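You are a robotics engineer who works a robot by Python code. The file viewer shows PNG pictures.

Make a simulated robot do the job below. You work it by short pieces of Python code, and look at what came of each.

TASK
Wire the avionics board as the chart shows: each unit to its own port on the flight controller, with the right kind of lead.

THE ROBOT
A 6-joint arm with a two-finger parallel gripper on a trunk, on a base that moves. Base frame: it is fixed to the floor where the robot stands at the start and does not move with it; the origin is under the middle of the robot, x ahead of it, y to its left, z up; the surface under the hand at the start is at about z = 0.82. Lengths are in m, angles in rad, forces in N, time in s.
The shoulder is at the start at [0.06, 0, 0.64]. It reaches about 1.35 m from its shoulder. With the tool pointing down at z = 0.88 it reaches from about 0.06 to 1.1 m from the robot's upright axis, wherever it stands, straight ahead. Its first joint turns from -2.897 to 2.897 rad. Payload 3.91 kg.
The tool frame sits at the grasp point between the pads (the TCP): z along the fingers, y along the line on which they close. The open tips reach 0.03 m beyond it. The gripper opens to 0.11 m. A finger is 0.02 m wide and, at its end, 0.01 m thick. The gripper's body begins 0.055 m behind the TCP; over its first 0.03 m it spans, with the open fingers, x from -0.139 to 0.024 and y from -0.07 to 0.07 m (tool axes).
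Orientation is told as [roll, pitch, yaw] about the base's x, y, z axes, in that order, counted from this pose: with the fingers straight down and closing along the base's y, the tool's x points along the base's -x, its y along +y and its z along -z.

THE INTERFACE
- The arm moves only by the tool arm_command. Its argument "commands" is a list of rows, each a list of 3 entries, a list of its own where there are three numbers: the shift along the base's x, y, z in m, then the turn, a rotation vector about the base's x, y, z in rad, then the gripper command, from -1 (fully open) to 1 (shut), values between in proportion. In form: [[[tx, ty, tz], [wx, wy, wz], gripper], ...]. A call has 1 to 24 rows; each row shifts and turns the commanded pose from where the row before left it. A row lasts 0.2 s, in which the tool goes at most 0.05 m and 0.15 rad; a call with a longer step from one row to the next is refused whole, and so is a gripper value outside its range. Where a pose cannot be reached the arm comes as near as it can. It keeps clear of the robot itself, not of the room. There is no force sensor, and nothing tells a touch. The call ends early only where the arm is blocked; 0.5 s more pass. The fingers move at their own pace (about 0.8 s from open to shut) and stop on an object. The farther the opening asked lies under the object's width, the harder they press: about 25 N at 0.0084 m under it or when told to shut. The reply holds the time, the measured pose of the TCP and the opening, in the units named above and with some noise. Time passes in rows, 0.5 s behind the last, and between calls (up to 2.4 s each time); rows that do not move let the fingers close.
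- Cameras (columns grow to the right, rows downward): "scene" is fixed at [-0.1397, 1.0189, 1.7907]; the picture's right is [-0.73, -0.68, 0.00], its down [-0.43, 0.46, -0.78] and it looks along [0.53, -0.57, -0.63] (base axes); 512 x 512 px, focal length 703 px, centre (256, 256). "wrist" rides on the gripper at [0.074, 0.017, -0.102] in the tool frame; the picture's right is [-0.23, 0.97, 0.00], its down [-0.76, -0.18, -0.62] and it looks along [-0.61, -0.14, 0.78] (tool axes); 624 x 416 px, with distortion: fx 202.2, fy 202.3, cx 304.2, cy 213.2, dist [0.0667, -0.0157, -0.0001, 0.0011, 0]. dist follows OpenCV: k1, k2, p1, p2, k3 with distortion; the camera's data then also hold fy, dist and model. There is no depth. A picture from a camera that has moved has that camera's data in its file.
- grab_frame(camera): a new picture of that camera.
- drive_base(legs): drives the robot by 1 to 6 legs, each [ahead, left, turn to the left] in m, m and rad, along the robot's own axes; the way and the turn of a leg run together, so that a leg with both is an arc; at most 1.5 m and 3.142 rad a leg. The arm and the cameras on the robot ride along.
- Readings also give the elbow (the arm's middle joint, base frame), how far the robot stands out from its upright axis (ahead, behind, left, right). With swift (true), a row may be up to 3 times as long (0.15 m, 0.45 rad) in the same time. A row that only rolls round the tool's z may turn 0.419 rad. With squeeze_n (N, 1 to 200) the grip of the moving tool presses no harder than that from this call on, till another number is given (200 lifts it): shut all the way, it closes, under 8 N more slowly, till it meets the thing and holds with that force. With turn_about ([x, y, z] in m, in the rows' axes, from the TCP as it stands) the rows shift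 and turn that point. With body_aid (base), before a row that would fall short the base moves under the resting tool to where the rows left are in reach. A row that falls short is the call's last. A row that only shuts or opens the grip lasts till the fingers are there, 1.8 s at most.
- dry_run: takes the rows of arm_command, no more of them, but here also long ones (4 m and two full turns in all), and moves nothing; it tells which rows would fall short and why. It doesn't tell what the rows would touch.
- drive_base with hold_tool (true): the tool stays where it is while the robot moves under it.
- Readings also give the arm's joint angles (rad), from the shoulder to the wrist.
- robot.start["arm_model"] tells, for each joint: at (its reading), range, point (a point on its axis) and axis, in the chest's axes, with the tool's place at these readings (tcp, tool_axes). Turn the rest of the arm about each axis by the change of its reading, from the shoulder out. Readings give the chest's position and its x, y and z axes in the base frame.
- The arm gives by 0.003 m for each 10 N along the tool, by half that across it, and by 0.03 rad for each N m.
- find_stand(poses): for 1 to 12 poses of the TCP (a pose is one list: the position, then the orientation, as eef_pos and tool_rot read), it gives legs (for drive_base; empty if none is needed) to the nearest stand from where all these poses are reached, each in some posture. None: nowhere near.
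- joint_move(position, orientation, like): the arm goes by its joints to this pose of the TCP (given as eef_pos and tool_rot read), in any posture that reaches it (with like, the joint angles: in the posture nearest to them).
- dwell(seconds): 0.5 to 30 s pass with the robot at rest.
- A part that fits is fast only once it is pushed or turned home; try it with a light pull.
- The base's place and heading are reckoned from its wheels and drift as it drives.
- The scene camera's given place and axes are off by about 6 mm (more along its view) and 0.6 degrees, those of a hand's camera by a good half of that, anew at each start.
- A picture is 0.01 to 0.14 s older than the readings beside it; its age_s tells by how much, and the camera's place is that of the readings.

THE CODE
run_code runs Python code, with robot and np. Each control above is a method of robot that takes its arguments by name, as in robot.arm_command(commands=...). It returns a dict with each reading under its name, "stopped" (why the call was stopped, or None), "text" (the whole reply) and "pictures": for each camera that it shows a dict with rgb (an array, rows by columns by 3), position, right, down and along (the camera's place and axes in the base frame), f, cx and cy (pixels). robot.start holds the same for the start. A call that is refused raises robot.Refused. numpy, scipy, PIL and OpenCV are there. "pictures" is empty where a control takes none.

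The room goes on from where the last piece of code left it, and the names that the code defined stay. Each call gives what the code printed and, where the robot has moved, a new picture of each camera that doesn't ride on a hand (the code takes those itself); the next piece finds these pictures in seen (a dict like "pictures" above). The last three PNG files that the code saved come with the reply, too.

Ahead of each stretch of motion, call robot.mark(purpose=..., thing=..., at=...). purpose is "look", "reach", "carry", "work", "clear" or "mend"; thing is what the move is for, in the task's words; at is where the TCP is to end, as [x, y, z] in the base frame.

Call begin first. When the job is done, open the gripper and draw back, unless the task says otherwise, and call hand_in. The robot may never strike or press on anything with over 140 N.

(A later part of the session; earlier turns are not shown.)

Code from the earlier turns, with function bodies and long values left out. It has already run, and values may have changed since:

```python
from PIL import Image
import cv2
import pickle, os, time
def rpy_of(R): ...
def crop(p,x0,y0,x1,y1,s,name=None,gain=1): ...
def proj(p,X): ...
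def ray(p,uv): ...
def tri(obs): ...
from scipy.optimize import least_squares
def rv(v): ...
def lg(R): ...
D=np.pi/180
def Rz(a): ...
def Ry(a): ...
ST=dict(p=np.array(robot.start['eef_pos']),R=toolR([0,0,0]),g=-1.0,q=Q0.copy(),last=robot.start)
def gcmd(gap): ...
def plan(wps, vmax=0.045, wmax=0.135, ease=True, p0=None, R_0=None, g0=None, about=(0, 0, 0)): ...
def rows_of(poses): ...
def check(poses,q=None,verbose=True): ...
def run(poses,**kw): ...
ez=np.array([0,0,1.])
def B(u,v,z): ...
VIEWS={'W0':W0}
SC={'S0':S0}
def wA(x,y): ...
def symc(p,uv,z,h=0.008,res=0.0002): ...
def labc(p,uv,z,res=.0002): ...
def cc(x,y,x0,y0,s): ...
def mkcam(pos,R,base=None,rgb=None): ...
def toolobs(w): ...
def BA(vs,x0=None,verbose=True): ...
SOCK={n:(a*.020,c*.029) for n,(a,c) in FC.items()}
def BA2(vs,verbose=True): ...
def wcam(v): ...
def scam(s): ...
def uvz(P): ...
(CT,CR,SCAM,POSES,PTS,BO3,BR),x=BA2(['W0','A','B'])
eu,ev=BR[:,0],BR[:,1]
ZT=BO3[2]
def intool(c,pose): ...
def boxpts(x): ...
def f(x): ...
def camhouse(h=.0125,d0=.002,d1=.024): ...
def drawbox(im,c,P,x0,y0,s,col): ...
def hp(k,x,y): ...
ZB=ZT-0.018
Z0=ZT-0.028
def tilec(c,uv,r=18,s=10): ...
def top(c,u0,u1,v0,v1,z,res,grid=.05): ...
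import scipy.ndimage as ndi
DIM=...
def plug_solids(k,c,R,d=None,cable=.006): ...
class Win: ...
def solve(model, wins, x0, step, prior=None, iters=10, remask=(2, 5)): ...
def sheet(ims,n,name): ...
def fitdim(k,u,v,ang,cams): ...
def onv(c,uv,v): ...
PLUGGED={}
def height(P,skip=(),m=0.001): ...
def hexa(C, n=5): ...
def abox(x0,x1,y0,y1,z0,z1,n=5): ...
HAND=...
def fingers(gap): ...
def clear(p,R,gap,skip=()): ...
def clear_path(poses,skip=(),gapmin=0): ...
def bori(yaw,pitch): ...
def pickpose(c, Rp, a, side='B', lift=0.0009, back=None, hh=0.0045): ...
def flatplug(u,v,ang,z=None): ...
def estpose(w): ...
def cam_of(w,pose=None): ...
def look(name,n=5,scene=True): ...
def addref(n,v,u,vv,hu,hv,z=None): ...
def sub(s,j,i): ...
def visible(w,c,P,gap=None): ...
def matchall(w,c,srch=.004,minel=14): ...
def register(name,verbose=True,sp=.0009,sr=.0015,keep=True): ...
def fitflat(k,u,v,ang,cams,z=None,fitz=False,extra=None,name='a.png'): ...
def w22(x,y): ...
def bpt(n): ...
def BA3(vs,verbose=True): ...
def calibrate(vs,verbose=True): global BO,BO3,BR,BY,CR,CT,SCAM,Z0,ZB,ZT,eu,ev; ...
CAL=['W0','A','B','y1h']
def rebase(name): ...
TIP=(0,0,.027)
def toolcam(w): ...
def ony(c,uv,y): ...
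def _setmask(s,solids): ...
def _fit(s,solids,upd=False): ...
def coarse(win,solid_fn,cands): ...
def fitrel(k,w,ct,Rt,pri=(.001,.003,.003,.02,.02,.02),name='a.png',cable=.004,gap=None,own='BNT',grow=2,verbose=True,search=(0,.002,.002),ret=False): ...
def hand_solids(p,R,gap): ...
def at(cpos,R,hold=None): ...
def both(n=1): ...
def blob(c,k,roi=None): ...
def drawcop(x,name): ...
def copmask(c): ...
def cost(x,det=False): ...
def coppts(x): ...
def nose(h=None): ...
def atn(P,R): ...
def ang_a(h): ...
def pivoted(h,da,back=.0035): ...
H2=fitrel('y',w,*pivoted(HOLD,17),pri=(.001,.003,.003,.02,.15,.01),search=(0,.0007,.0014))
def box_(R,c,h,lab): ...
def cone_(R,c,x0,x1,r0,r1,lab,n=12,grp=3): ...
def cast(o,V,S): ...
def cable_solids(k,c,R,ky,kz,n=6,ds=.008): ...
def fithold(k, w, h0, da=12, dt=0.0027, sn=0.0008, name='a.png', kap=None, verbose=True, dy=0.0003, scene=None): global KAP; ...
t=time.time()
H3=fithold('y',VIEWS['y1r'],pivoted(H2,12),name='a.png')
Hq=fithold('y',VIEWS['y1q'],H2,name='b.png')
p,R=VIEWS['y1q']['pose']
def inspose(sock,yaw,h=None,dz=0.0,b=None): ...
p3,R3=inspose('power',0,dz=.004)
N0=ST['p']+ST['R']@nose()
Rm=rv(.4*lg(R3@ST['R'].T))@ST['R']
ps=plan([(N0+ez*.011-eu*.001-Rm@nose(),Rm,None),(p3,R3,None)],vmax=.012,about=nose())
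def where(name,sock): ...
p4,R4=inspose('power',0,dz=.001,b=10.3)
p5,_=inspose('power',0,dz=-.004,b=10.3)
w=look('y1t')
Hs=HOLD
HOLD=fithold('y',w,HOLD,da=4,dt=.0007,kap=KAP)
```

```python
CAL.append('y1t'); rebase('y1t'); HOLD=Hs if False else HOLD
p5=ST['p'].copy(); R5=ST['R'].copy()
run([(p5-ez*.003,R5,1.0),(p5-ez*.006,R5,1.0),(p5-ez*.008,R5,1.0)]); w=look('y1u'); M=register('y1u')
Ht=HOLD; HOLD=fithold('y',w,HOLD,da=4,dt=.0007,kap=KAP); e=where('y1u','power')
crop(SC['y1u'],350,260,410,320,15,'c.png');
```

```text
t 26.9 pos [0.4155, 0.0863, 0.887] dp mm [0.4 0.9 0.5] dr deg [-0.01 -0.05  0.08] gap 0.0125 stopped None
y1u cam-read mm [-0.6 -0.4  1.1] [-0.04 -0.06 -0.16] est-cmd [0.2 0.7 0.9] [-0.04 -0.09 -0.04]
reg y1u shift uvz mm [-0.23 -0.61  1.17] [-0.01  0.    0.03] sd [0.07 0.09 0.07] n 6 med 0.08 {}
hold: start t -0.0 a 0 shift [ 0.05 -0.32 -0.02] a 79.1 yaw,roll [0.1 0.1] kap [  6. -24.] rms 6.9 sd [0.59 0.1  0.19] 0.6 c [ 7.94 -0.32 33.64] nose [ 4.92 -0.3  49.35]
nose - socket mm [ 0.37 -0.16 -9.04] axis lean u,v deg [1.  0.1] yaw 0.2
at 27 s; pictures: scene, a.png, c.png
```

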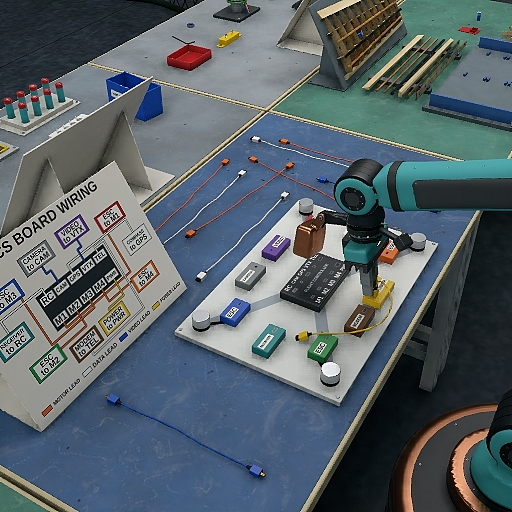

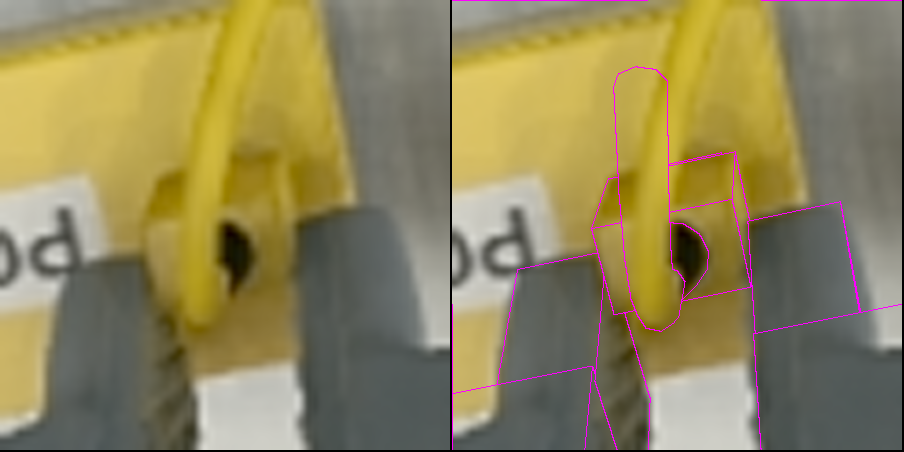

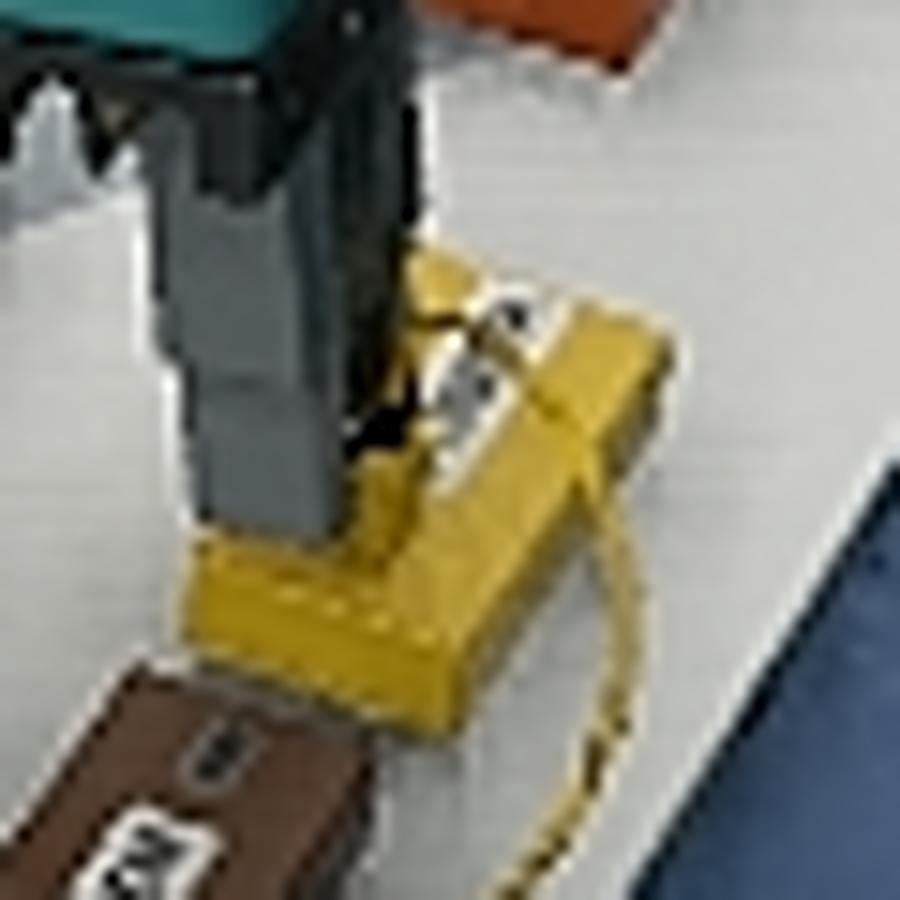

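```python
run([(ST['p']-ez*.003,R5,1.0)]); w=look('y1v'); M=register('y1v'); e=where('y1v','power')
def imshift(a,b,x0=283,x1=320,y0=160,y1=182):
    A=VIEWS[a]['rgb'][y0:y1,x0:x1];Bb=VIEWS[b]['rgb'][y0-3:y1+3,x0-3:x1+3]
    s=cv2.matchTemplate(Bb,A,cv2.TM_CCOEFF_NORMED); j,i=np.unravel_index(s.argmax(),s.shape); jj,ii=sub(s,j,i); return ii-3,jj-3,s.max()
print(imshift('y1u','y1v',292,310,164,183),imshift('y1t','y1u',292,310,164,183))
sheet([crop(VIEWS[k],280,150,325,195,10) for k in('y1t','y1u','y1v')]+[crop(SC[k],362,278,392,308,15) for k in('y1t','y1u','y1v')],3,'a.png')
```

```text
t 27.4 pos [0.4156, 0.0864, 0.8866] dp mm [0.5 1.  3.1] dr deg [-0.13  0.22 -0.03] gap 0.0125 stopped None
y1v cam-read mm [-0.1  0.5  1.8] [ 0.08 -0.15  0.01] est-cmd [0.4 1.2 3.7] [-0.07  0.12 -0.02]
reg y1v shift uvz mm [-0.4  -0.92  0.92] [-0.05 -0.01  0.03] sd [0.07 0.09 0.07] n 6 med 0.08 {}
nose - socket mm [ 0.37 -0.16 -9.39] axis lean u,v deg [0.8 0.1] yaw 0.2
(np.float64(-0.0009643511148169637), np.float64(-0.02383587695658207), np.float32(0.99639696)) (np.float64(-0.15622775256633759), np.float64(-0.006460597272962332), np.float32(0.95886385))
at 27 s; pictures: scene, a.png
```

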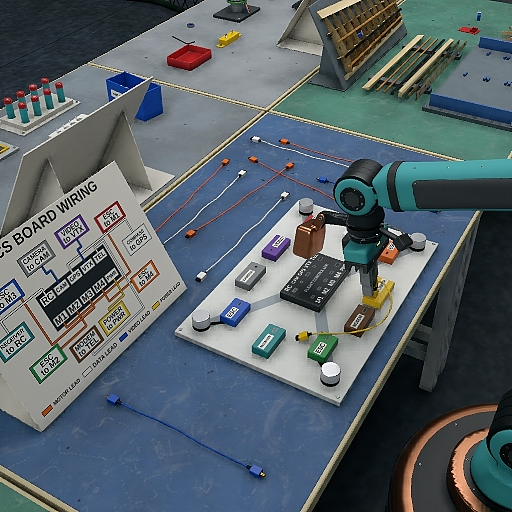

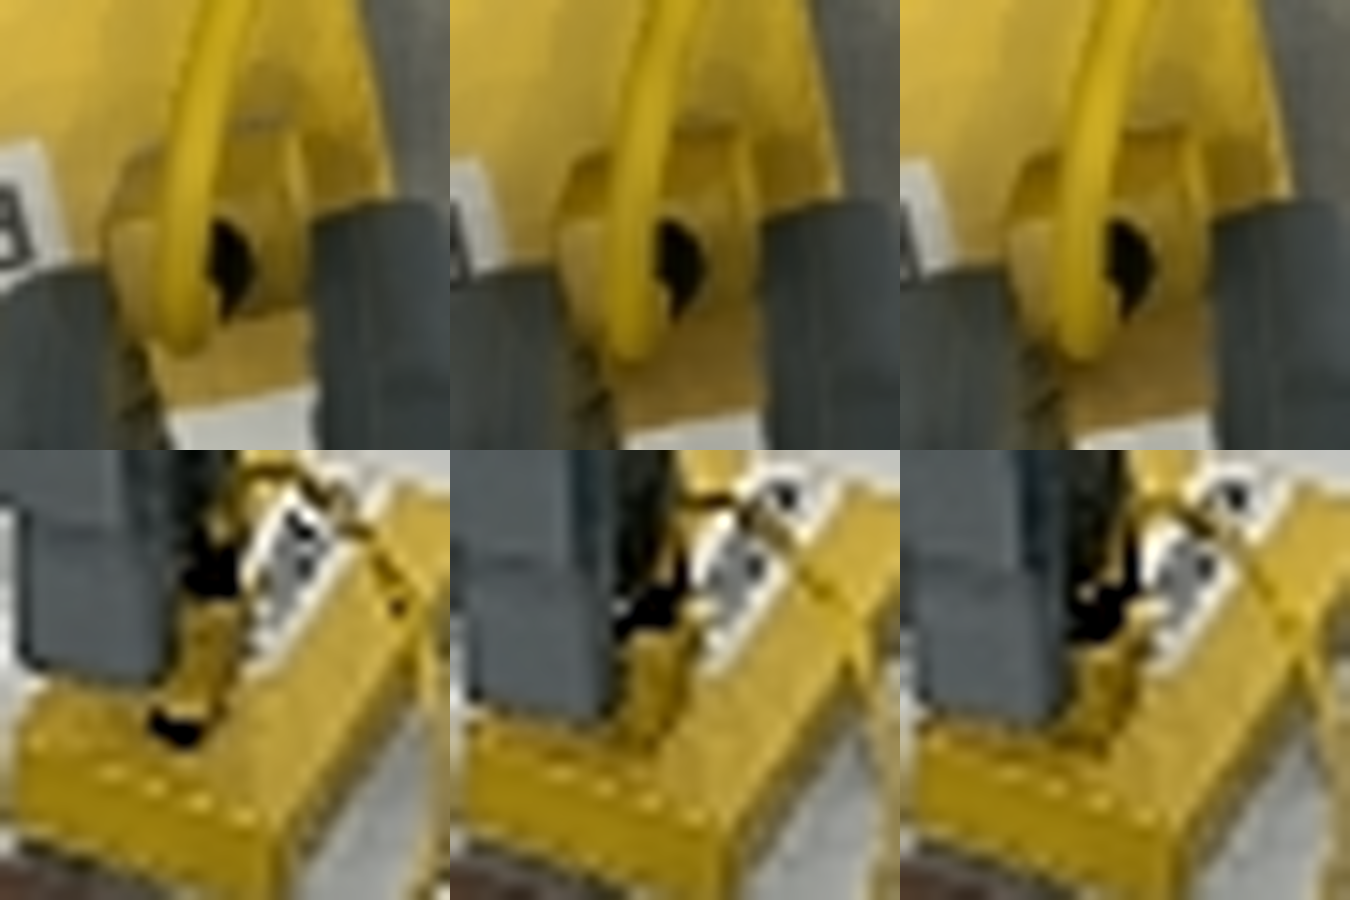

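```python
robot.mark(purpose='work',thing='light pull on the yellow plug in POWER',at=(ST['p']+ez*.0085).tolist())
run([(ST['p']+ez*.004,R5,1.0),(ST['p']+ez*.0065,R5,1.0),(ST['p']+ez*.0085,R5,1.0)],squeeze_n=2); w=look('y1w'); M=register('y1w'); e=where('y1w','power')
print(imshift('y1v','y1w',292,310,164,183))
sheet([crop(VIEWS[k],280,150,325,195,10) for k in('y1t','y1v','y1w')]+[crop(SC[k],362,278,392,308,15) for k in('y1t','y1v','y1w')],3,'a.png')
```

```text
t 28.4 pos [0.4136, 0.0851, 0.8886] dp mm [-1.5 -0.3 -3.4] dr deg [-0.24  0.2  -0.01] gap 0.0139 stopped None
y1w cam-read mm [ 0.8  1.4 -0.6] [ 0.15 -0.03  0.02] est-cmd [-1.2  0.2 -3.6] [-0.13  0.18  0.  ]
reg y1w shift uvz mm [ 0.8  -0.13  1.07] [-0.04 -0.01  0.03] sd [0.07 0.09 0.07] n 6 med 0.08 {}
nose - socket mm [-0.35 -0.03 -8.07] axis lean u,v deg [0.7 0. ] yaw 0.2
(np.float64(0.24652157723903656), np.float64(-0.03134625777602196), np.float32(0.9698721))
at 28 s; pictures: scene, a.png
```

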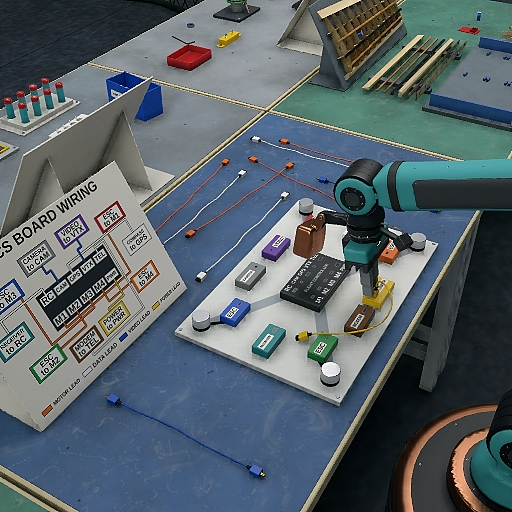

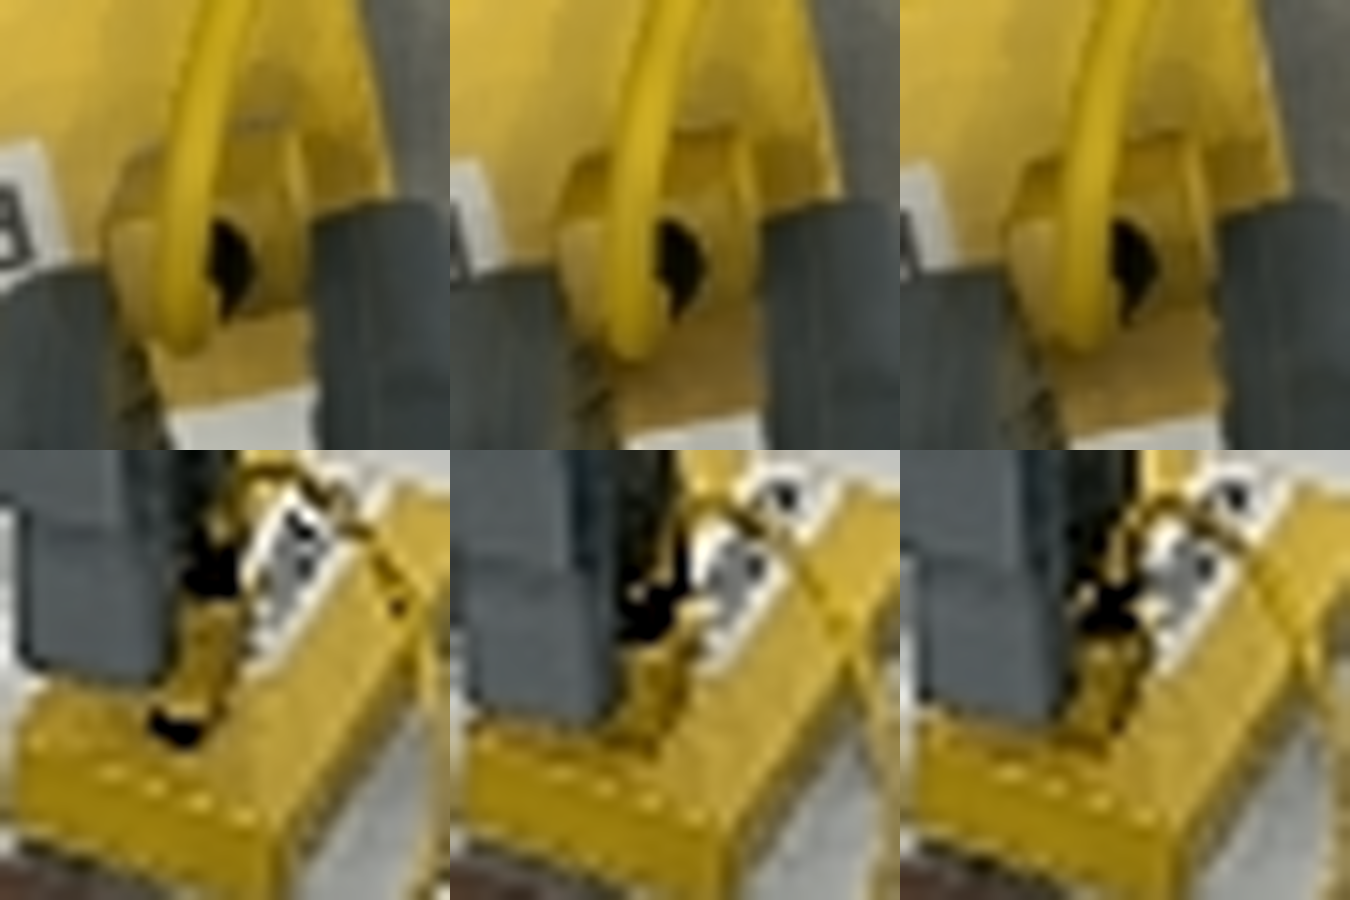

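```python
PLUGGED['power']='y'
def fitfree(k,c0,R0_,cams,pri=(.004,.004,.002,.15,.15,.3),name='a.png',extra=None,search=True,verbose=True):
    # general pose; shifts along u,v,z and turns about the plug's own x, y and the vertical
    def pose(x): return c0+BR@x[:3],Rz(x[5])@R0_@rv([x[3],0,0])@Ry(x[4])
    def model(x): S=plug_solids(k,*pose(x),cable=.004); return [S+(extra[i] if extra else []) for i in range(len(cams))]
    x0=np.zeros(6)
    if search:
        wins=[Win(c,S,c0,grow=5,ss=2,rad=.024) for c,S in zip(cams,model(x0))]
        def cost(x): return sum(np.sum(np.sqrt(w.fit(S).reshape(-1,3).__pow__(2).sum(1)+100)) for w,S in zip(wins,model(x)))
        g=np.arange(-.004,.0041,.001)
        x0=min([np.r_[a,b,0,0,0,0] for a in g for b in g],key=cost)
        x0=min([np.r_[x0[0]+a,x0[1]+b,0,0,0,t] for a in(-.001,0,.001) for b in(-.001,0,.001) for t in np.arange(-21,22,7)*D],key=cost)
    wins=[Win(c,S,c0,grow=3,rad=.024) for c,S in zip(cams,model(x0))]
    x,e,sd=solve(model,wins,x0,[.0003,.0003,.0003,.03,.03,.03],np.array(pri),iters=9,remask=(3,))
    c,R=pose(x); Rb=BR.T@R
    if verbose: print('free',k,'uv',(uvz(c)[:2]*1e3).round(1),'above board %.1f table %.1f'%((c[2]-ZB)*1e3,(c[2]-Z0)*1e3),'az %.1f'%(np.arctan2(Rb[1,0],Rb[0,0])/D),'nose down %.1f'%(-np.arcsin(Rb[2,0])/D),'roll %.1f'%(np.arctan2(Rb[2,1],Rb[2,2])/D),'rms %.1f'%e,'sd',(sd[:3]*1e3).round(2),(sd[3:]/D).round(1))
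    if name: sheet([w.show(S,300) for w,S in zip(wins,model(x))],2,name)
    return c,R
cw,cs=cam_of(VIEWS['y1w']),scam(SC['y1w'])
Image.fromarray(np.hstack([top(cs,-.2,.05,-.05,.28,ZB+.0045,.0005,.02),top(cw,-.2,.05,-.05,.28,ZB+.0045,.0005,.02)])).save('b.png')
```

```text
at 28 s; pictures: b.png
```

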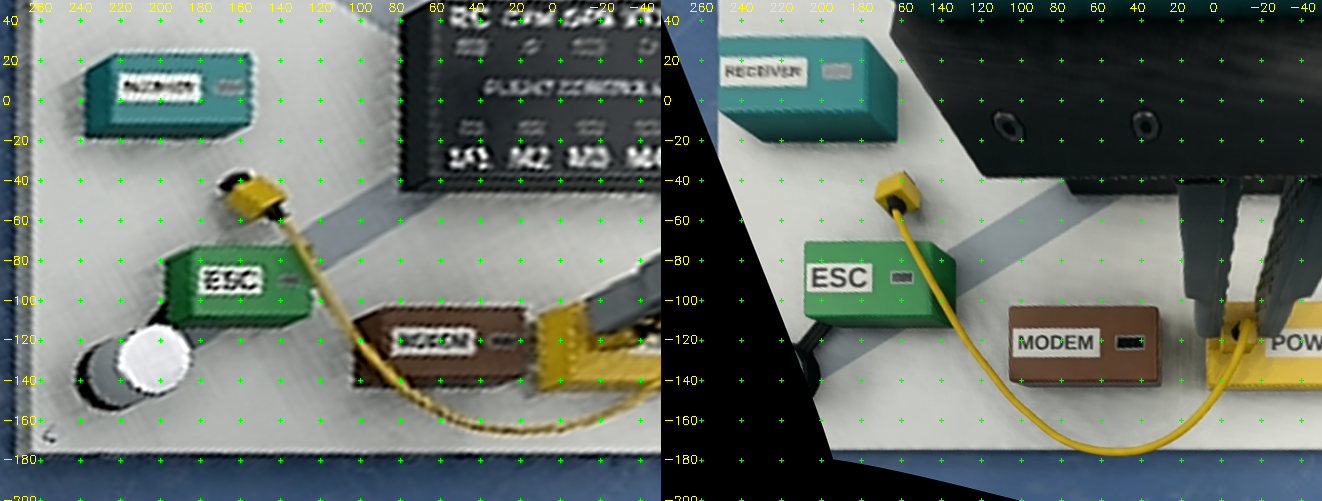

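```python
def plugR(az,dn,roll): return BR@Rz(az*D)@Ry(dn*D)@rv([roll*D,0,0])
def globalfit(k,c0,cams,azs,dns,rolls,extra=None,name='a.png',zs=(0,),pri=(.004,.004,.004,.3,.3,.3),g=.002):
    S0_=plug_solids(k,c0,plugR(np.mean(azs),np.mean(dns),0),cable=.004)
    wins=[Win(c,S0_+[box_(BR,c0,np.full(3,.008),'B')],c0,grow=4,ss=2,rad=.026) for c in cams]
    def cost(c,R):
        S=plug_solids(k,c,R,cable=.004); return sum(np.sum(np.sqrt(w.fit(S+(extra[i] if extra else [])).reshape(-1,3).__pow__(2).sum(1)+100)) for i,w in enumerate(wins))
    c=c0; o=(np.mean(azs),np.mean(dns),rolls[0])
    for it in range(2):
        o=min([(a,d,r) for a in azs for d in dns for r in rolls],key=lambda o:cost(c,plugR(*o)))
        c=min([c+BR@[a,b,z] for a in(-g,-g/2,0,g/2,g) for b in(-g,-g/2,0,g/2,g) for z in zs],key=lambda c:cost(c,plugR(*o)))
    return fitfree(k,c,plugR(*o),cams,pri=pri,search=False,name=name,extra=extra)
a=proj(cs,B(-.048,.153,ZB+.0045)); b=proj(cw,B(-.046,.162,ZB+.0045)); X,e=tri([(cs,a),(cw,b)]); print(uvz(X),ZB,e)
t=time.time(); c2,R2=globalfit('y',X,[cw,cs],np.arange(15,76,15),np.arange(0,61,15),np.arange(-75,91,15),zs=(-.002,0,.002)); print(time.time()-t)
def cablemask(c,k):
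    a=c['rgb']; r,g,b=a[...,0],a[...,1],a[...,2]
    return {'y':(r>70)&(g>.65*r)&(g<r*1.02)&(b<.6*g),'o':(r>90)&(g<.62*r)&(b<.55*r),'b':(b>80)&(r<.42*b)&(g<.62*b),'w':(a.min(2)>170)}[k]
pts=[(-.07,.153),(-.1,.139),(-.13,.119),(-.16,.091),(-.177,.052),(-.16,.014),(-.13,-.006)]
for u,v in pts:
    d=ray(cw,proj(cw,B(u,v,ZB+.0045))); ts_=np.arange(.05,.2,.0005); P=cw['position']+ts_[:,None]*d; uv=proj(cs,P)
    val=ndi.map_coordinates(cs['rgb'][...,0]-cs['rgb'][...,2],uv[:,::-1].T,order=1); ok=(P[:,2]>ZB)&(val>45)
    l,n=ndi.label(ok); print((u,v),[(uvz(P[l==i].mean(0))-[0,0,ZB]).round(3).tolist() for i in range(1,n+1)])
```

```text
[-0.05    0.1575  0.8414] 0.8318312699408207 [array([-0.1, -0.1]), array([-0. , -0.2])]
free y uv [-51.2 157.1] above board 9.5 table 21.5 az 23.4 nose down 28.5 roll -0.4 rms 6.6 sd [0.07 0.08 0.08] [0.6 0.2 0.3]
3.743703603744507
(-0.07, 0.153) []
(-0.1, 0.139) [[-0.147, 0.054, 0.119], [-0.133, 0.08, 0.084]]
(-0.13, 0.119) [[-0.155, 0.053, 0.11], [-0.149, 0.07, 0.083], [-0.134, 0.109, 0.02]]
(-0.16, 0.091) [[-0.165, 0.054, 0.086], [-0.161, 0.082, 0.025]]
(-0.177, 0.052) [[-0.175, 0.041, 0.052]]
(-0.16, 0.014) [[-0.165, 0.013, 0.076], [-0.163, 0.013, 0.053]]
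(-0.13, -0.006) [[-0.143, -0.0, 0.061], [-0.134, -0.004, 0.021]]
at 28 s; pictures: a.png
```

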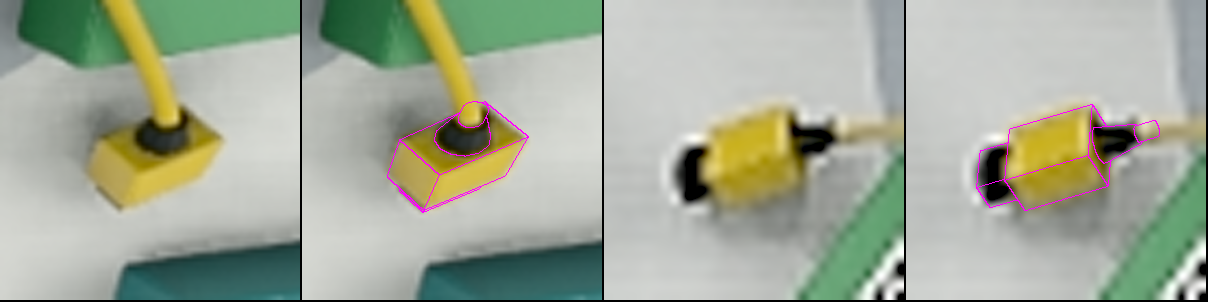

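```python
def grasp(c,Rp,a,ctool=None,flip=1):
    # tool pose with the closing axis along the plug's y and the plug at angle a in the fingers
    n=np.array([-np.cos(a*D),0,np.sin(a*D)]); F=np.stack([n,[0,1,0],np.cross(n,[0,1,0])],1)
    R=Rp@F.T; ct=np.array(ctool); return c-R@ct,R,(ct,F)
pg,Rg,Hn=grasp(c2,R2,66,(.0035,0,.0295)); print(rpy_of(Rg)/D,clear(pg,Rg,.026))
rebase('y1w'); ST['p']=ST['p']+ez*.0025
Rh=bori(23.4,-22); ph=c2+ez*.05+eu*.004-Rh@Hn[0]
p0=ST['p'].copy()
ps=[(p0-ez*.002,R5,gcmd(.021))]
ps+=plan([(p0+ez*.03+eu*.02,R5,gcmd(.022)),(B(-.05,.08,p0[2]+.05),bori(12,-5),gcmd(.028)),(ph,Rh,gcmd(.028))],p0=ps[0][0],R_0=R5,g0=ps[0][2],about=TIP); check(ps); print(clear_path(ps))
robot.mark(purpose='clear',thing='yellow plug in POWER',at=ps[2][0].tolist())
run([ps[0],ps[0]],squeeze_n=200)
robot.mark(purpose='reach',thing='yellow power lead, second plug',at=pg.tolist())
run(ps[1:]); w=look('y2h'); M=register('y2h')
crop(w,0,0,624,416,2,'b.png'); crop(SC['y2h'],200,170,460,420,5,'c.png')
cw=cam_of(w); c2b,R2b=fitfree('y',c2,R2,[cw,scam(SC['y2h'])])
```

```text
[ -0.4596 -37.5337  36.3417] {'bracket': 118.6, 'housing': 69.7, 'body': 50.1, 'wrist': 101.5, 'fingers': 4.9}
rows 8 limit margin 0.37 maxstep 0.13 err 0.0000 min|q5| 0.92 q [-0.59 -0.35  2.2   0.02  0.92 -0.05]
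{'bracket': 67.0, 'housing': 144.7, 'body': 67.9, 'wrist': 150.1, 'fingers': 8.9}
t 29.1 pos [0.4139, 0.0862, 0.8884] dp mm [-0.8  0.6 -1.6] dr deg [ 0.24 -0.11 -0.59] gap 0.0207 stopped None
t 30.9 pos [0.4368, 0.2556, 0.9173] dp mm [ 0.4  2.1 -2.7] dr deg [-0.19  0.08 -0.32] gap 0.0277 stopped None
y2h cam-read mm [1.  1.  2.1] [ 0.12 -0.13 -0.03] est-cmd [ 0.8  2.5 -1.9] [-0.1  -0.01 -0.34]
reg y2h shift uvz mm [ 0.02 -1.67  0.75] [-0.13  0.01  0.07] sd [0.09 0.11 0.13] n 27 med 0.28 {'TRC': 0.5, 'TCAM': 0.4, 'TM1': 0.4, 'TF2': 0.4, 'GPS': 0.4, 'TEL': 0.6, 'M2': 0.4, 'M3': 0.4, 'M4': 0.5}
free y uv [-51.3 157.1] above board 9.5 table 21.5 az 23.6 nose down 28.3 roll 1.1 rms 7.1 sd [0.09 0.06 0.11] [0.6 0.2 0.4]
at 31 s; pictures: scene, b.png, c.png, a.png
```

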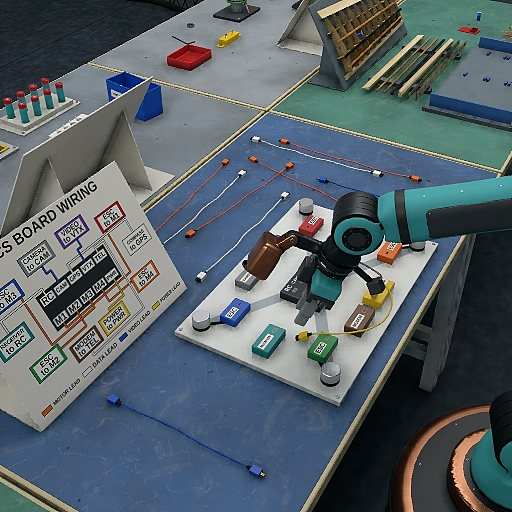

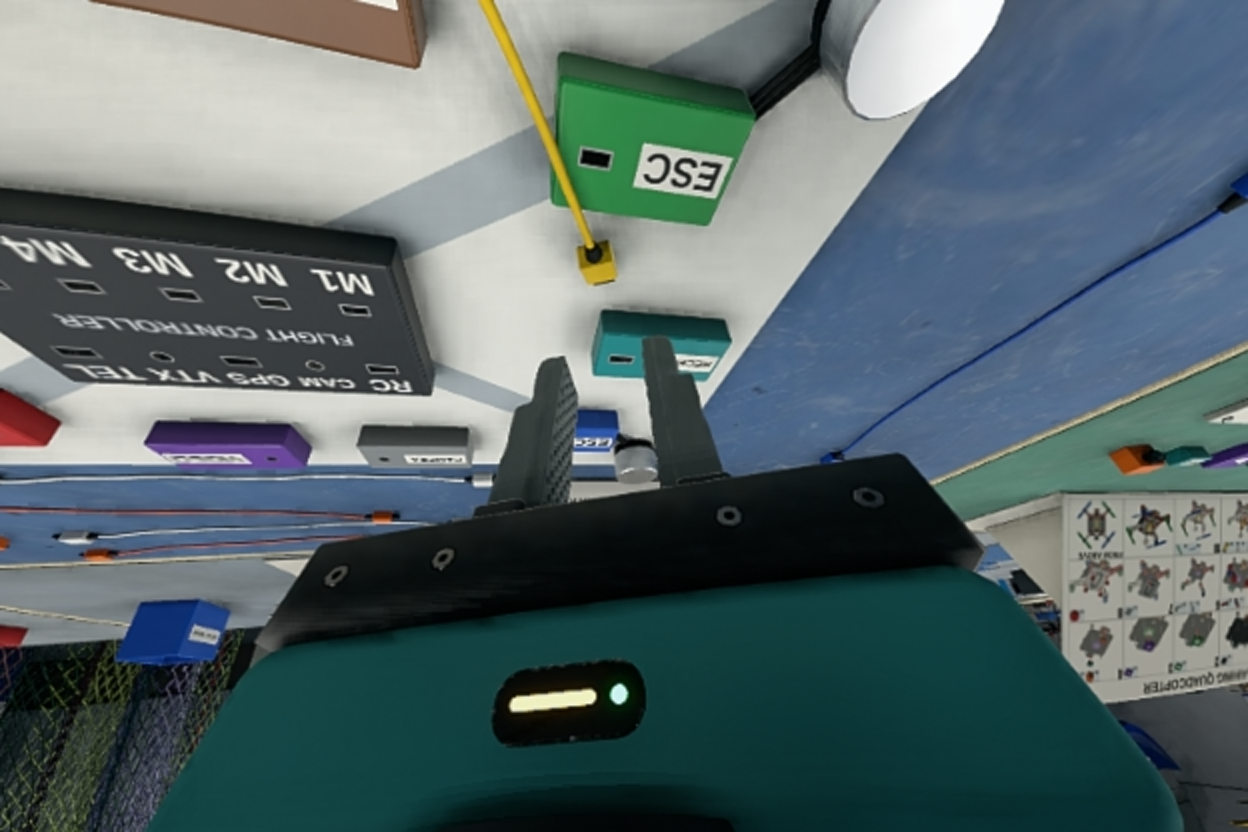

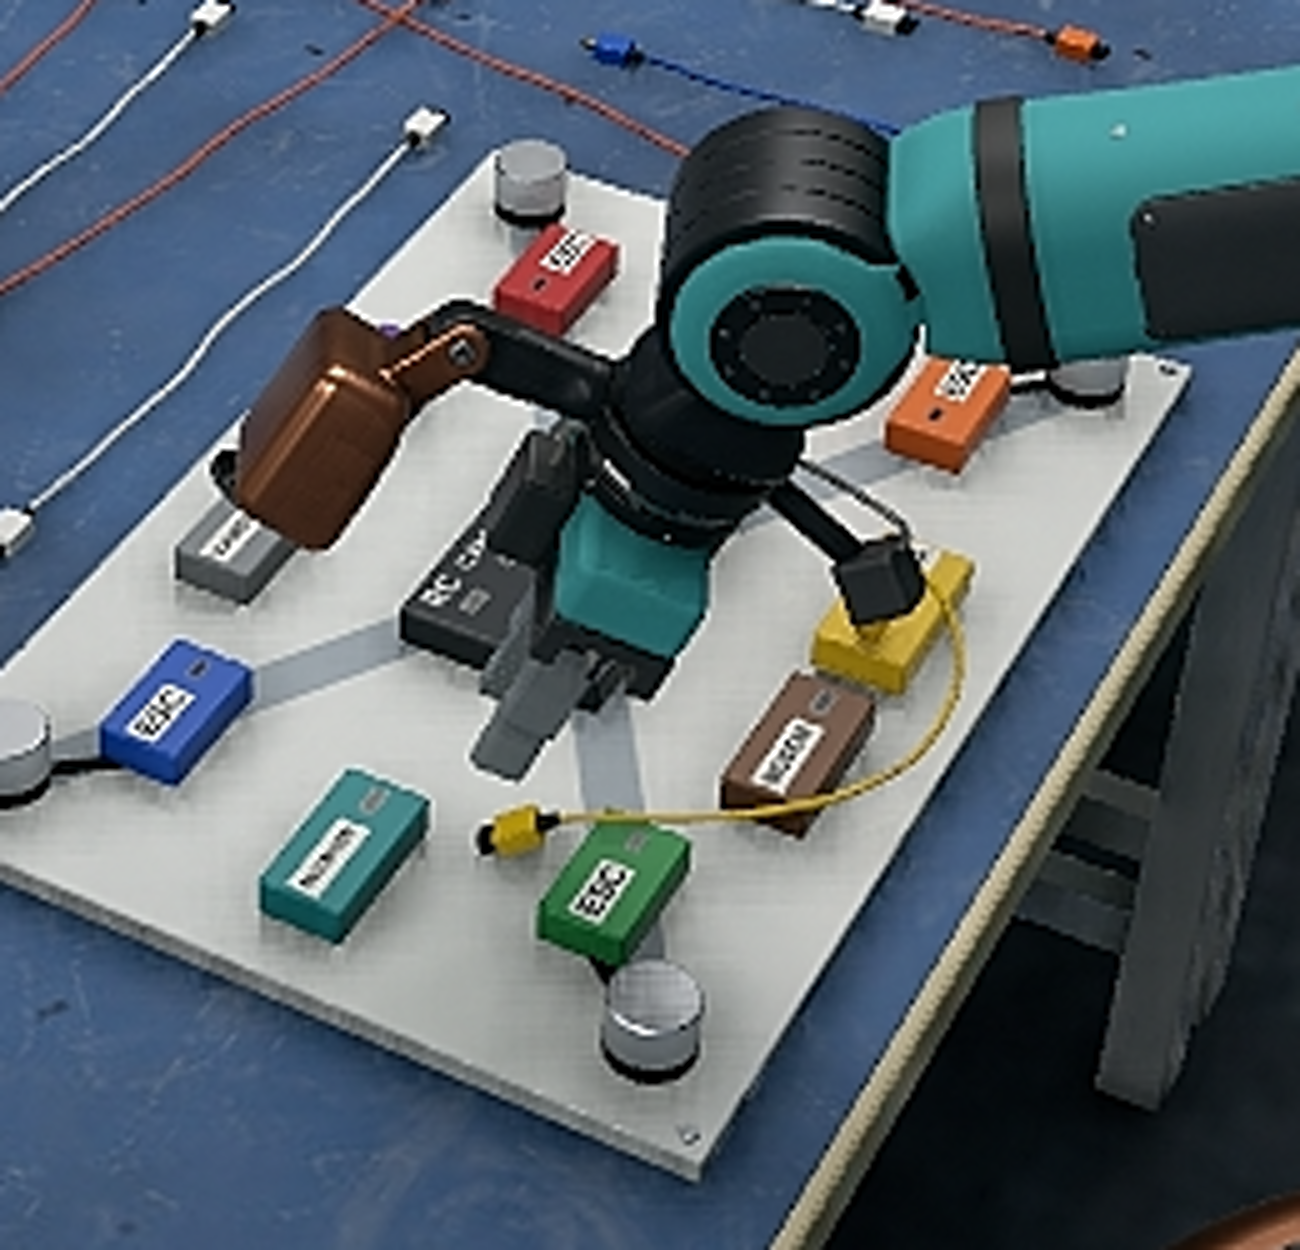

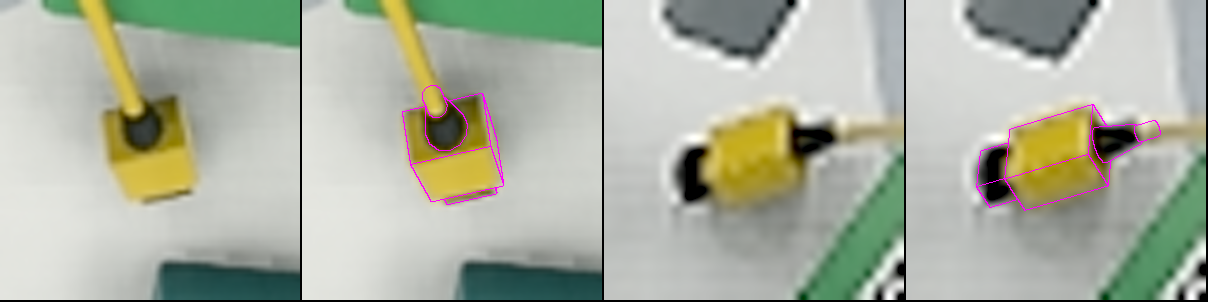

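```python
from scipy.interpolate import CubicSpline
from scipy.spatial import cKDTree
def ridge(c,k):
    a=c['rgb']; r,g,b=a[...,0],a[...,1],a[...,2]; s=r+g+b+30
    f={'y':((r+g)/2-b)/s*3,'o':(r-(g+b)/2)/s*3,'b':(b-(r+g)/2)/s*3,'w':a.min(2)/160}[k].astype(np.float32)
    th=cv2.morphologyEx(f,cv2.MORPH_TOPHAT,cv2.getStructuringElement(cv2.MORPH_ELLIPSE,(11,11) if 'dist' in c else (5,5)))
    return np.clip(th/.35,0,1)
LEN=dict(y=.254,b=.254,w=.324,o=.344)
def rod(P0,d0,P1,d1,L,n=24,init=None,cams=(),k='y',wimg=0,Lg=.10,floor=True):
    # elastic rod from P0 (leaving along d0) to P1 (arriving along d1), optionally drawn to the pictures
    ds=L/n; s=np.linspace(0,1,n+1)[:,None]
    if init is None: init=(2*s**3-3*s**2+1)*P0+(s**3-2*s**2+s)*d0*L*1.2+(-2*s**3+3*s**2)*P1+(s**3-s**2)*d1*L*1.2
    maps=[]
    for c in cams:
        m=ridge(c,k)>.45; maps.append((c,ndi.distance_transform_edt(~m)))
    def full(x): return np.vstack([P0,x.reshape(-1,3),P1])
    def res(x):
        P=full(x); T=np.diff(P,axis=0)/ds; TT=np.vstack([d0,T,d1]); r=[(np.linalg.norm(T,axis=1)-1)*8,np.diff(TT,axis=0).ravel()]
        r.append(np.sqrt(np.maximum(P[:,2]-Z0+.05,1e-4)*2*ds*ds/Lg**3))
        if floor: r.append(np.minimum(P[:,2]-hfl-.0015,0)*300)
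        for c,dtm in maps:
            uv=proj(c,P); d=ndi.map_coordinates(dtm,uv[:,::-1].T,order=1,mode='constant',cval=0); r.append(wimg*np.sqrt(np.log1p((d/3)**2)+1e-6))
        return np.concatenate(r)
    x=init[1:-1].ravel()
    for it in range(2):
        hfl=np.maximum(height(full(x),skip=PLUGGED),Z0); x=least_squares(res,x,x_scale=.003,max_nfev=40).x
    return full(x)
def drawcurves(c,curves,x0,y0,x1,y1,s):
    im=crop(c,x0,y0,x1,y1,s).copy()
    for P in curves:
        for u in (proj(c,P)-[x0,y0]+.5)*s-.5:
            if np.abs(u).max()<5000: cv2.circle(im,(int(u[0]),int(u[1])),2,(255,0,255),-1)
    return im
c1w=cam_of(VIEWS['y1w']); cs=scam(SC['y2h'])
P0=B(*SOCK['power'],ZT+.026); P1=c2b-R2b[:,0]*.017
Cv=rod(P0,ez,P1,R2b[:,0],.254); Cv=rod(P0,ez,P1,R2b[:,0],.254,init=Cv,cams=[c1w,cs,cw],wimg=.5)
print((uvz(Cv)-[0,0,ZB])[::2].round(3).tolist())
Image.fromarray(np.hstack([drawcurves(cs,[Cv],280,260,420,360,5),drawcurves(c1w,[Cv],270,60,520,310,2)])).save('a.png')
def cable_gap(p,R,gap,curves):
    out={}; Q=np.vstack([CubicSpline(np.arange(len(C)),C)(np.linspace(0,len(C)-1,4*len(C))) for C in curves]); tr=cKDTree((Q-p)@R)
    for n,H in list(HAND.items())+[('fingers',fingers(gap))]: out[n]=round(float(tr.query(H)[0].min()*1e3),1)
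    return out
for a in(60,66,70,74):
    pg,Rg,Hn=grasp(c2b,R2b,a,(.0035,0,.0295)); print(a,cable_gap(pg,Rg,.026,[Cv]),clear(pg,Rg,.026))
```

```text
[[-0.125, -0.006, 0.044], [-0.13, -0.004, 0.065], [-0.134, 0.008, 0.082], [-0.141, 0.025, 0.091], [-0.146, 0.046, 0.093], [-0.147, 0.068, 0.09], [-0.14, 0.081, 0.075], [-0.134, 0.092, 0.057], [-0.128, 0.105, 0.041], [-0.119, 0.12, 0.028], [-0.103, 0.131, 0.022], [-0.084, 0.141, 0.02], [-0.065, 0.151, 0.018]]
60 {'bracket': 131.8, 'housing': 45.4, 'body': 39.5, 'wrist': 37.0, 'fingers': 13.2} {'bracket': 112.5, 'housing': 84.4, 'body': 52.8, 'wrist': 102.6, 'fingers': 5.6}
66 {'bracket': 130.0, 'housing': 47.3, 'body': 27.2, 'wrist': 23.4, 'fingers': 13.1} {'bracket': 118.9, 'housing': 69.5, 'body': 50.2, 'wrist': 100.3, 'fingers': 5.1}
70 {'bracket': 128.9, 'housing': 50.7, 'body': 17.8, 'wrist': 15.2, 'fingers': 13.0} {'bracket': 126.5, 'housing': 59.3, 'body': 45.8, 'wrist': 92.2, 'fingers': 4.0}
74 {'bracket': 127.7, 'housing': 55.1, 'body': 8.8, 'wrist': 11.3, 'fingers': 12.7} {'bracket': 139.4, 'housing': 48.9, 'body': 37.9, 'wrist': 84.9, 'fingers': 2.5}
at 31 s; pictures: a.png
```

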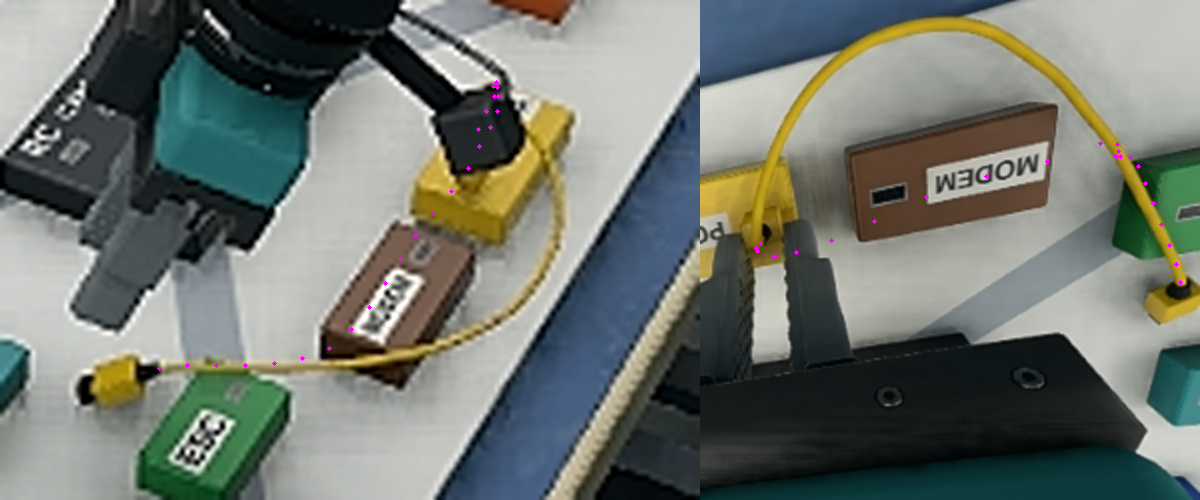

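```python
CAL.append('y2h'); rebase('y2h')
pg,Rg,Hn=grasp(c2b,R2b,70,(.0035,0,.0295))
ps=plan([(pg+ez*.0007,Rg,gcmd(.025))],about=TIP,vmax=.025,wmax=.11); print(len(ps),clear_path(ps))
run(ps); w=look('y2g'); M=register('y2g')
p,R=w['pose']; h=(R.T@(c2b-p),R.T@R2b); print(h[0],ang_a(h))
h2=fitrel('y',w,*h,pri=(.0003,.002,.002,.01,.01,.01),search=(0,.0014,.0014))
crop(SC['y2g'],270,280,380,380,9,'c.png');
```

```text
5 {'bracket': 127.2, 'housing': 60.0, 'body': 46.5, 'wrist': 92.9, 'fingers': 4.7}
t 33.0 pos [0.4257, 0.2479, 0.8668] dp mm [0.6 0.9 0.4] dr deg [0.16 0.07 0.22] gap 0.0256 stopped None
y2g cam-read mm [-0.8  1.5  0.1] [ 0.22 -0.06 -0.05] est-cmd [0.3 1.5 0.4] [0.31 0.02 0.18]
reg y2g shift uvz mm [-0.82 -0.96 -0.82] [-0.1  -0.24  0.04] sd [0.24 0.1  0.14] n 2 med 0.10 {'TM1': 0.1, 'gESC': 0.1}
[ 0.0038 -0.0005  0.0297] 70.28899930073284
rel fit start [ 0.  -0.1 -0.1] shift mm [ 0.17 -0.23  0.25] deg [ 0.2 -0.7  0.4] rms 9.4 sd [0.28 0.06 0.11] [0.4 0.5 0.3]
at 33 s; pictures: scene, a.png, c.png
```

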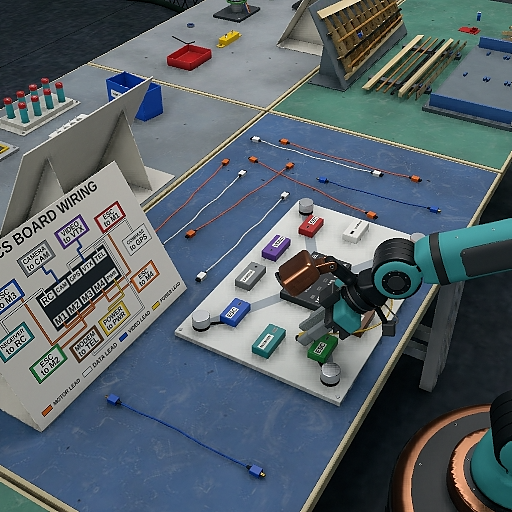

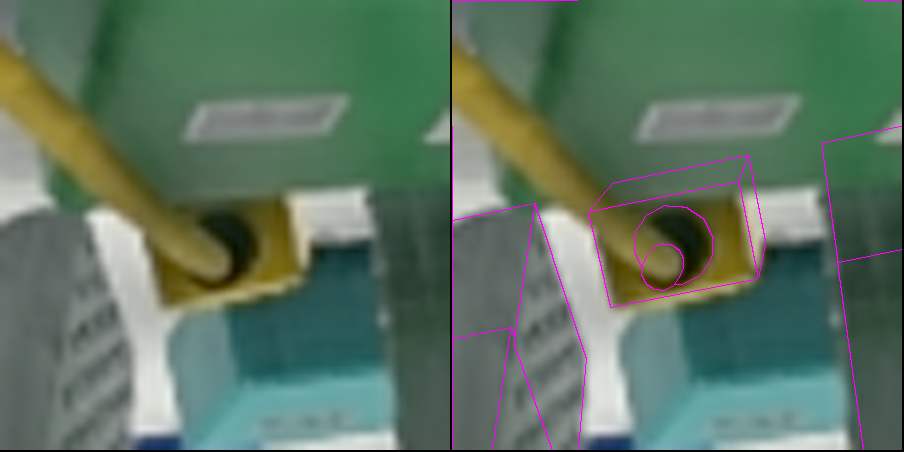

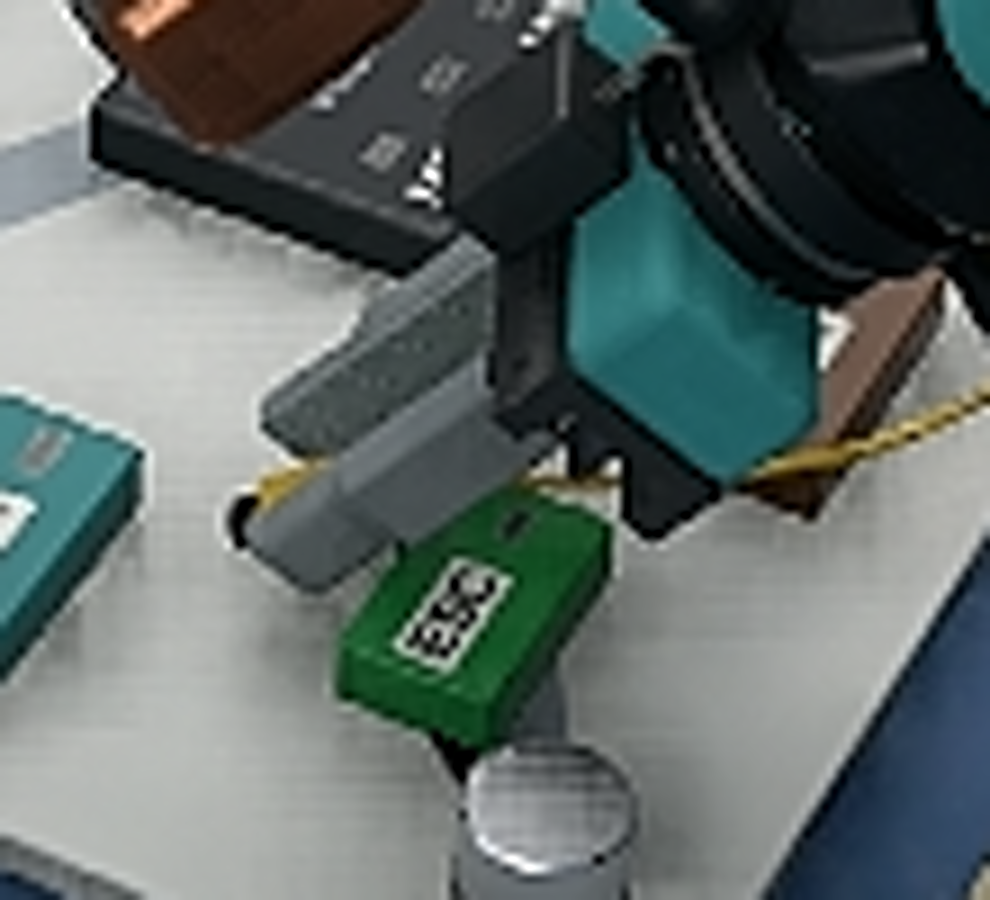

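```python
import shutil; print(shutil.which('gcc'), shutil.which('cc'), os.cpu_count())
rebase('y2g'); HOLD=(h2[0]*[1,0,1],Hn[1])
pg2=ST['p']+ST['R']@[0,h2[0][1],0]
run([(pg2,Rg,1.0)])
p9,R9=inspose('PWR',0,dz=.006)
Ra=bori(20,-30);Rb_=bori(8,0)
wps=[(at(B(-.045,.145,ZB+.05),Ra),Ra,None),(at(B(-.01,.05,ZB+.085),Rb_),Rb_,None),(p9+ez*.025,R9,None),(p9,R9,None)]
ps=plan(wps,about=TIP,vmax=.03); check(ps); print(clear_path(ps,gapmin=.014))
robot.mark(purpose='carry',thing='yellow power lead, second plug into PWR',at=(p9-ez*.013).tolist())
run(ps); w=look('y2s'); M=register('y2s')
Hpre=HOLD; HOLD=fithold('y',w,HOLD,da=8,dt=.0014,sn=.0003); e=where('y2s','PWR')
crop(w,100,0,520,280,3,'b.png'); crop(SC['y2s'],250,170,460,380,6,'c.png');
```

```text
None None 2
t 33.6 pos [0.4254, 0.2476, 0.8669] dp mm [0.1 0.9 0.9] dr deg [ 0.32 -0.17 -0.24] gap 0.0131 stopped None
rows 12 limit margin 0.18 maxstep 0.19 err 0.0000 min|q5| 0.53 q [-0.13 -0.06  1.98 -0.03  1.57 -0.08]
{'bracket': 49.8, 'housing': 66.5, 'body': 51.7, 'wrist': 99.1, 'fingers': 8.7}
t 36.6 pos [0.5287, 0.057, 0.8985] dp mm [-0.   0.3 -0.1] dr deg [-0.13  0.09 -0.21] gap 0.0131 stopped None
y2s cam-read mm [-0.5  2.3  0.7] [ 0.15 -0.08  0.15] est-cmd [-0.2  1.1  0.1] [-0.02  0.03 -0.11]
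reg y2s shift uvz mm [ 0.92 -0.97  0.62] [-0.06  0.03 -0.02] sd [0.06 0.07 0.06] n 21 med 0.12 {}
hold: start t 0.6 a 0 shift [ 0.03 -0.29  1.01] a 67.8 yaw,roll [ 0.1 -0. ] kap [ 36. -38.] rms 6.7 sd [0.29 0.11 0.13] 0.5 c [ 2.55 -0.29 29.49] nose [-3.5  -0.26 44.3 ]
nose - socket mm [ 2.41 -0.17  6.73] axis lean u,v deg [2.2 0. ] yaw -0.1
at 37 s; pictures: scene, a.png, b.png, c.png
```

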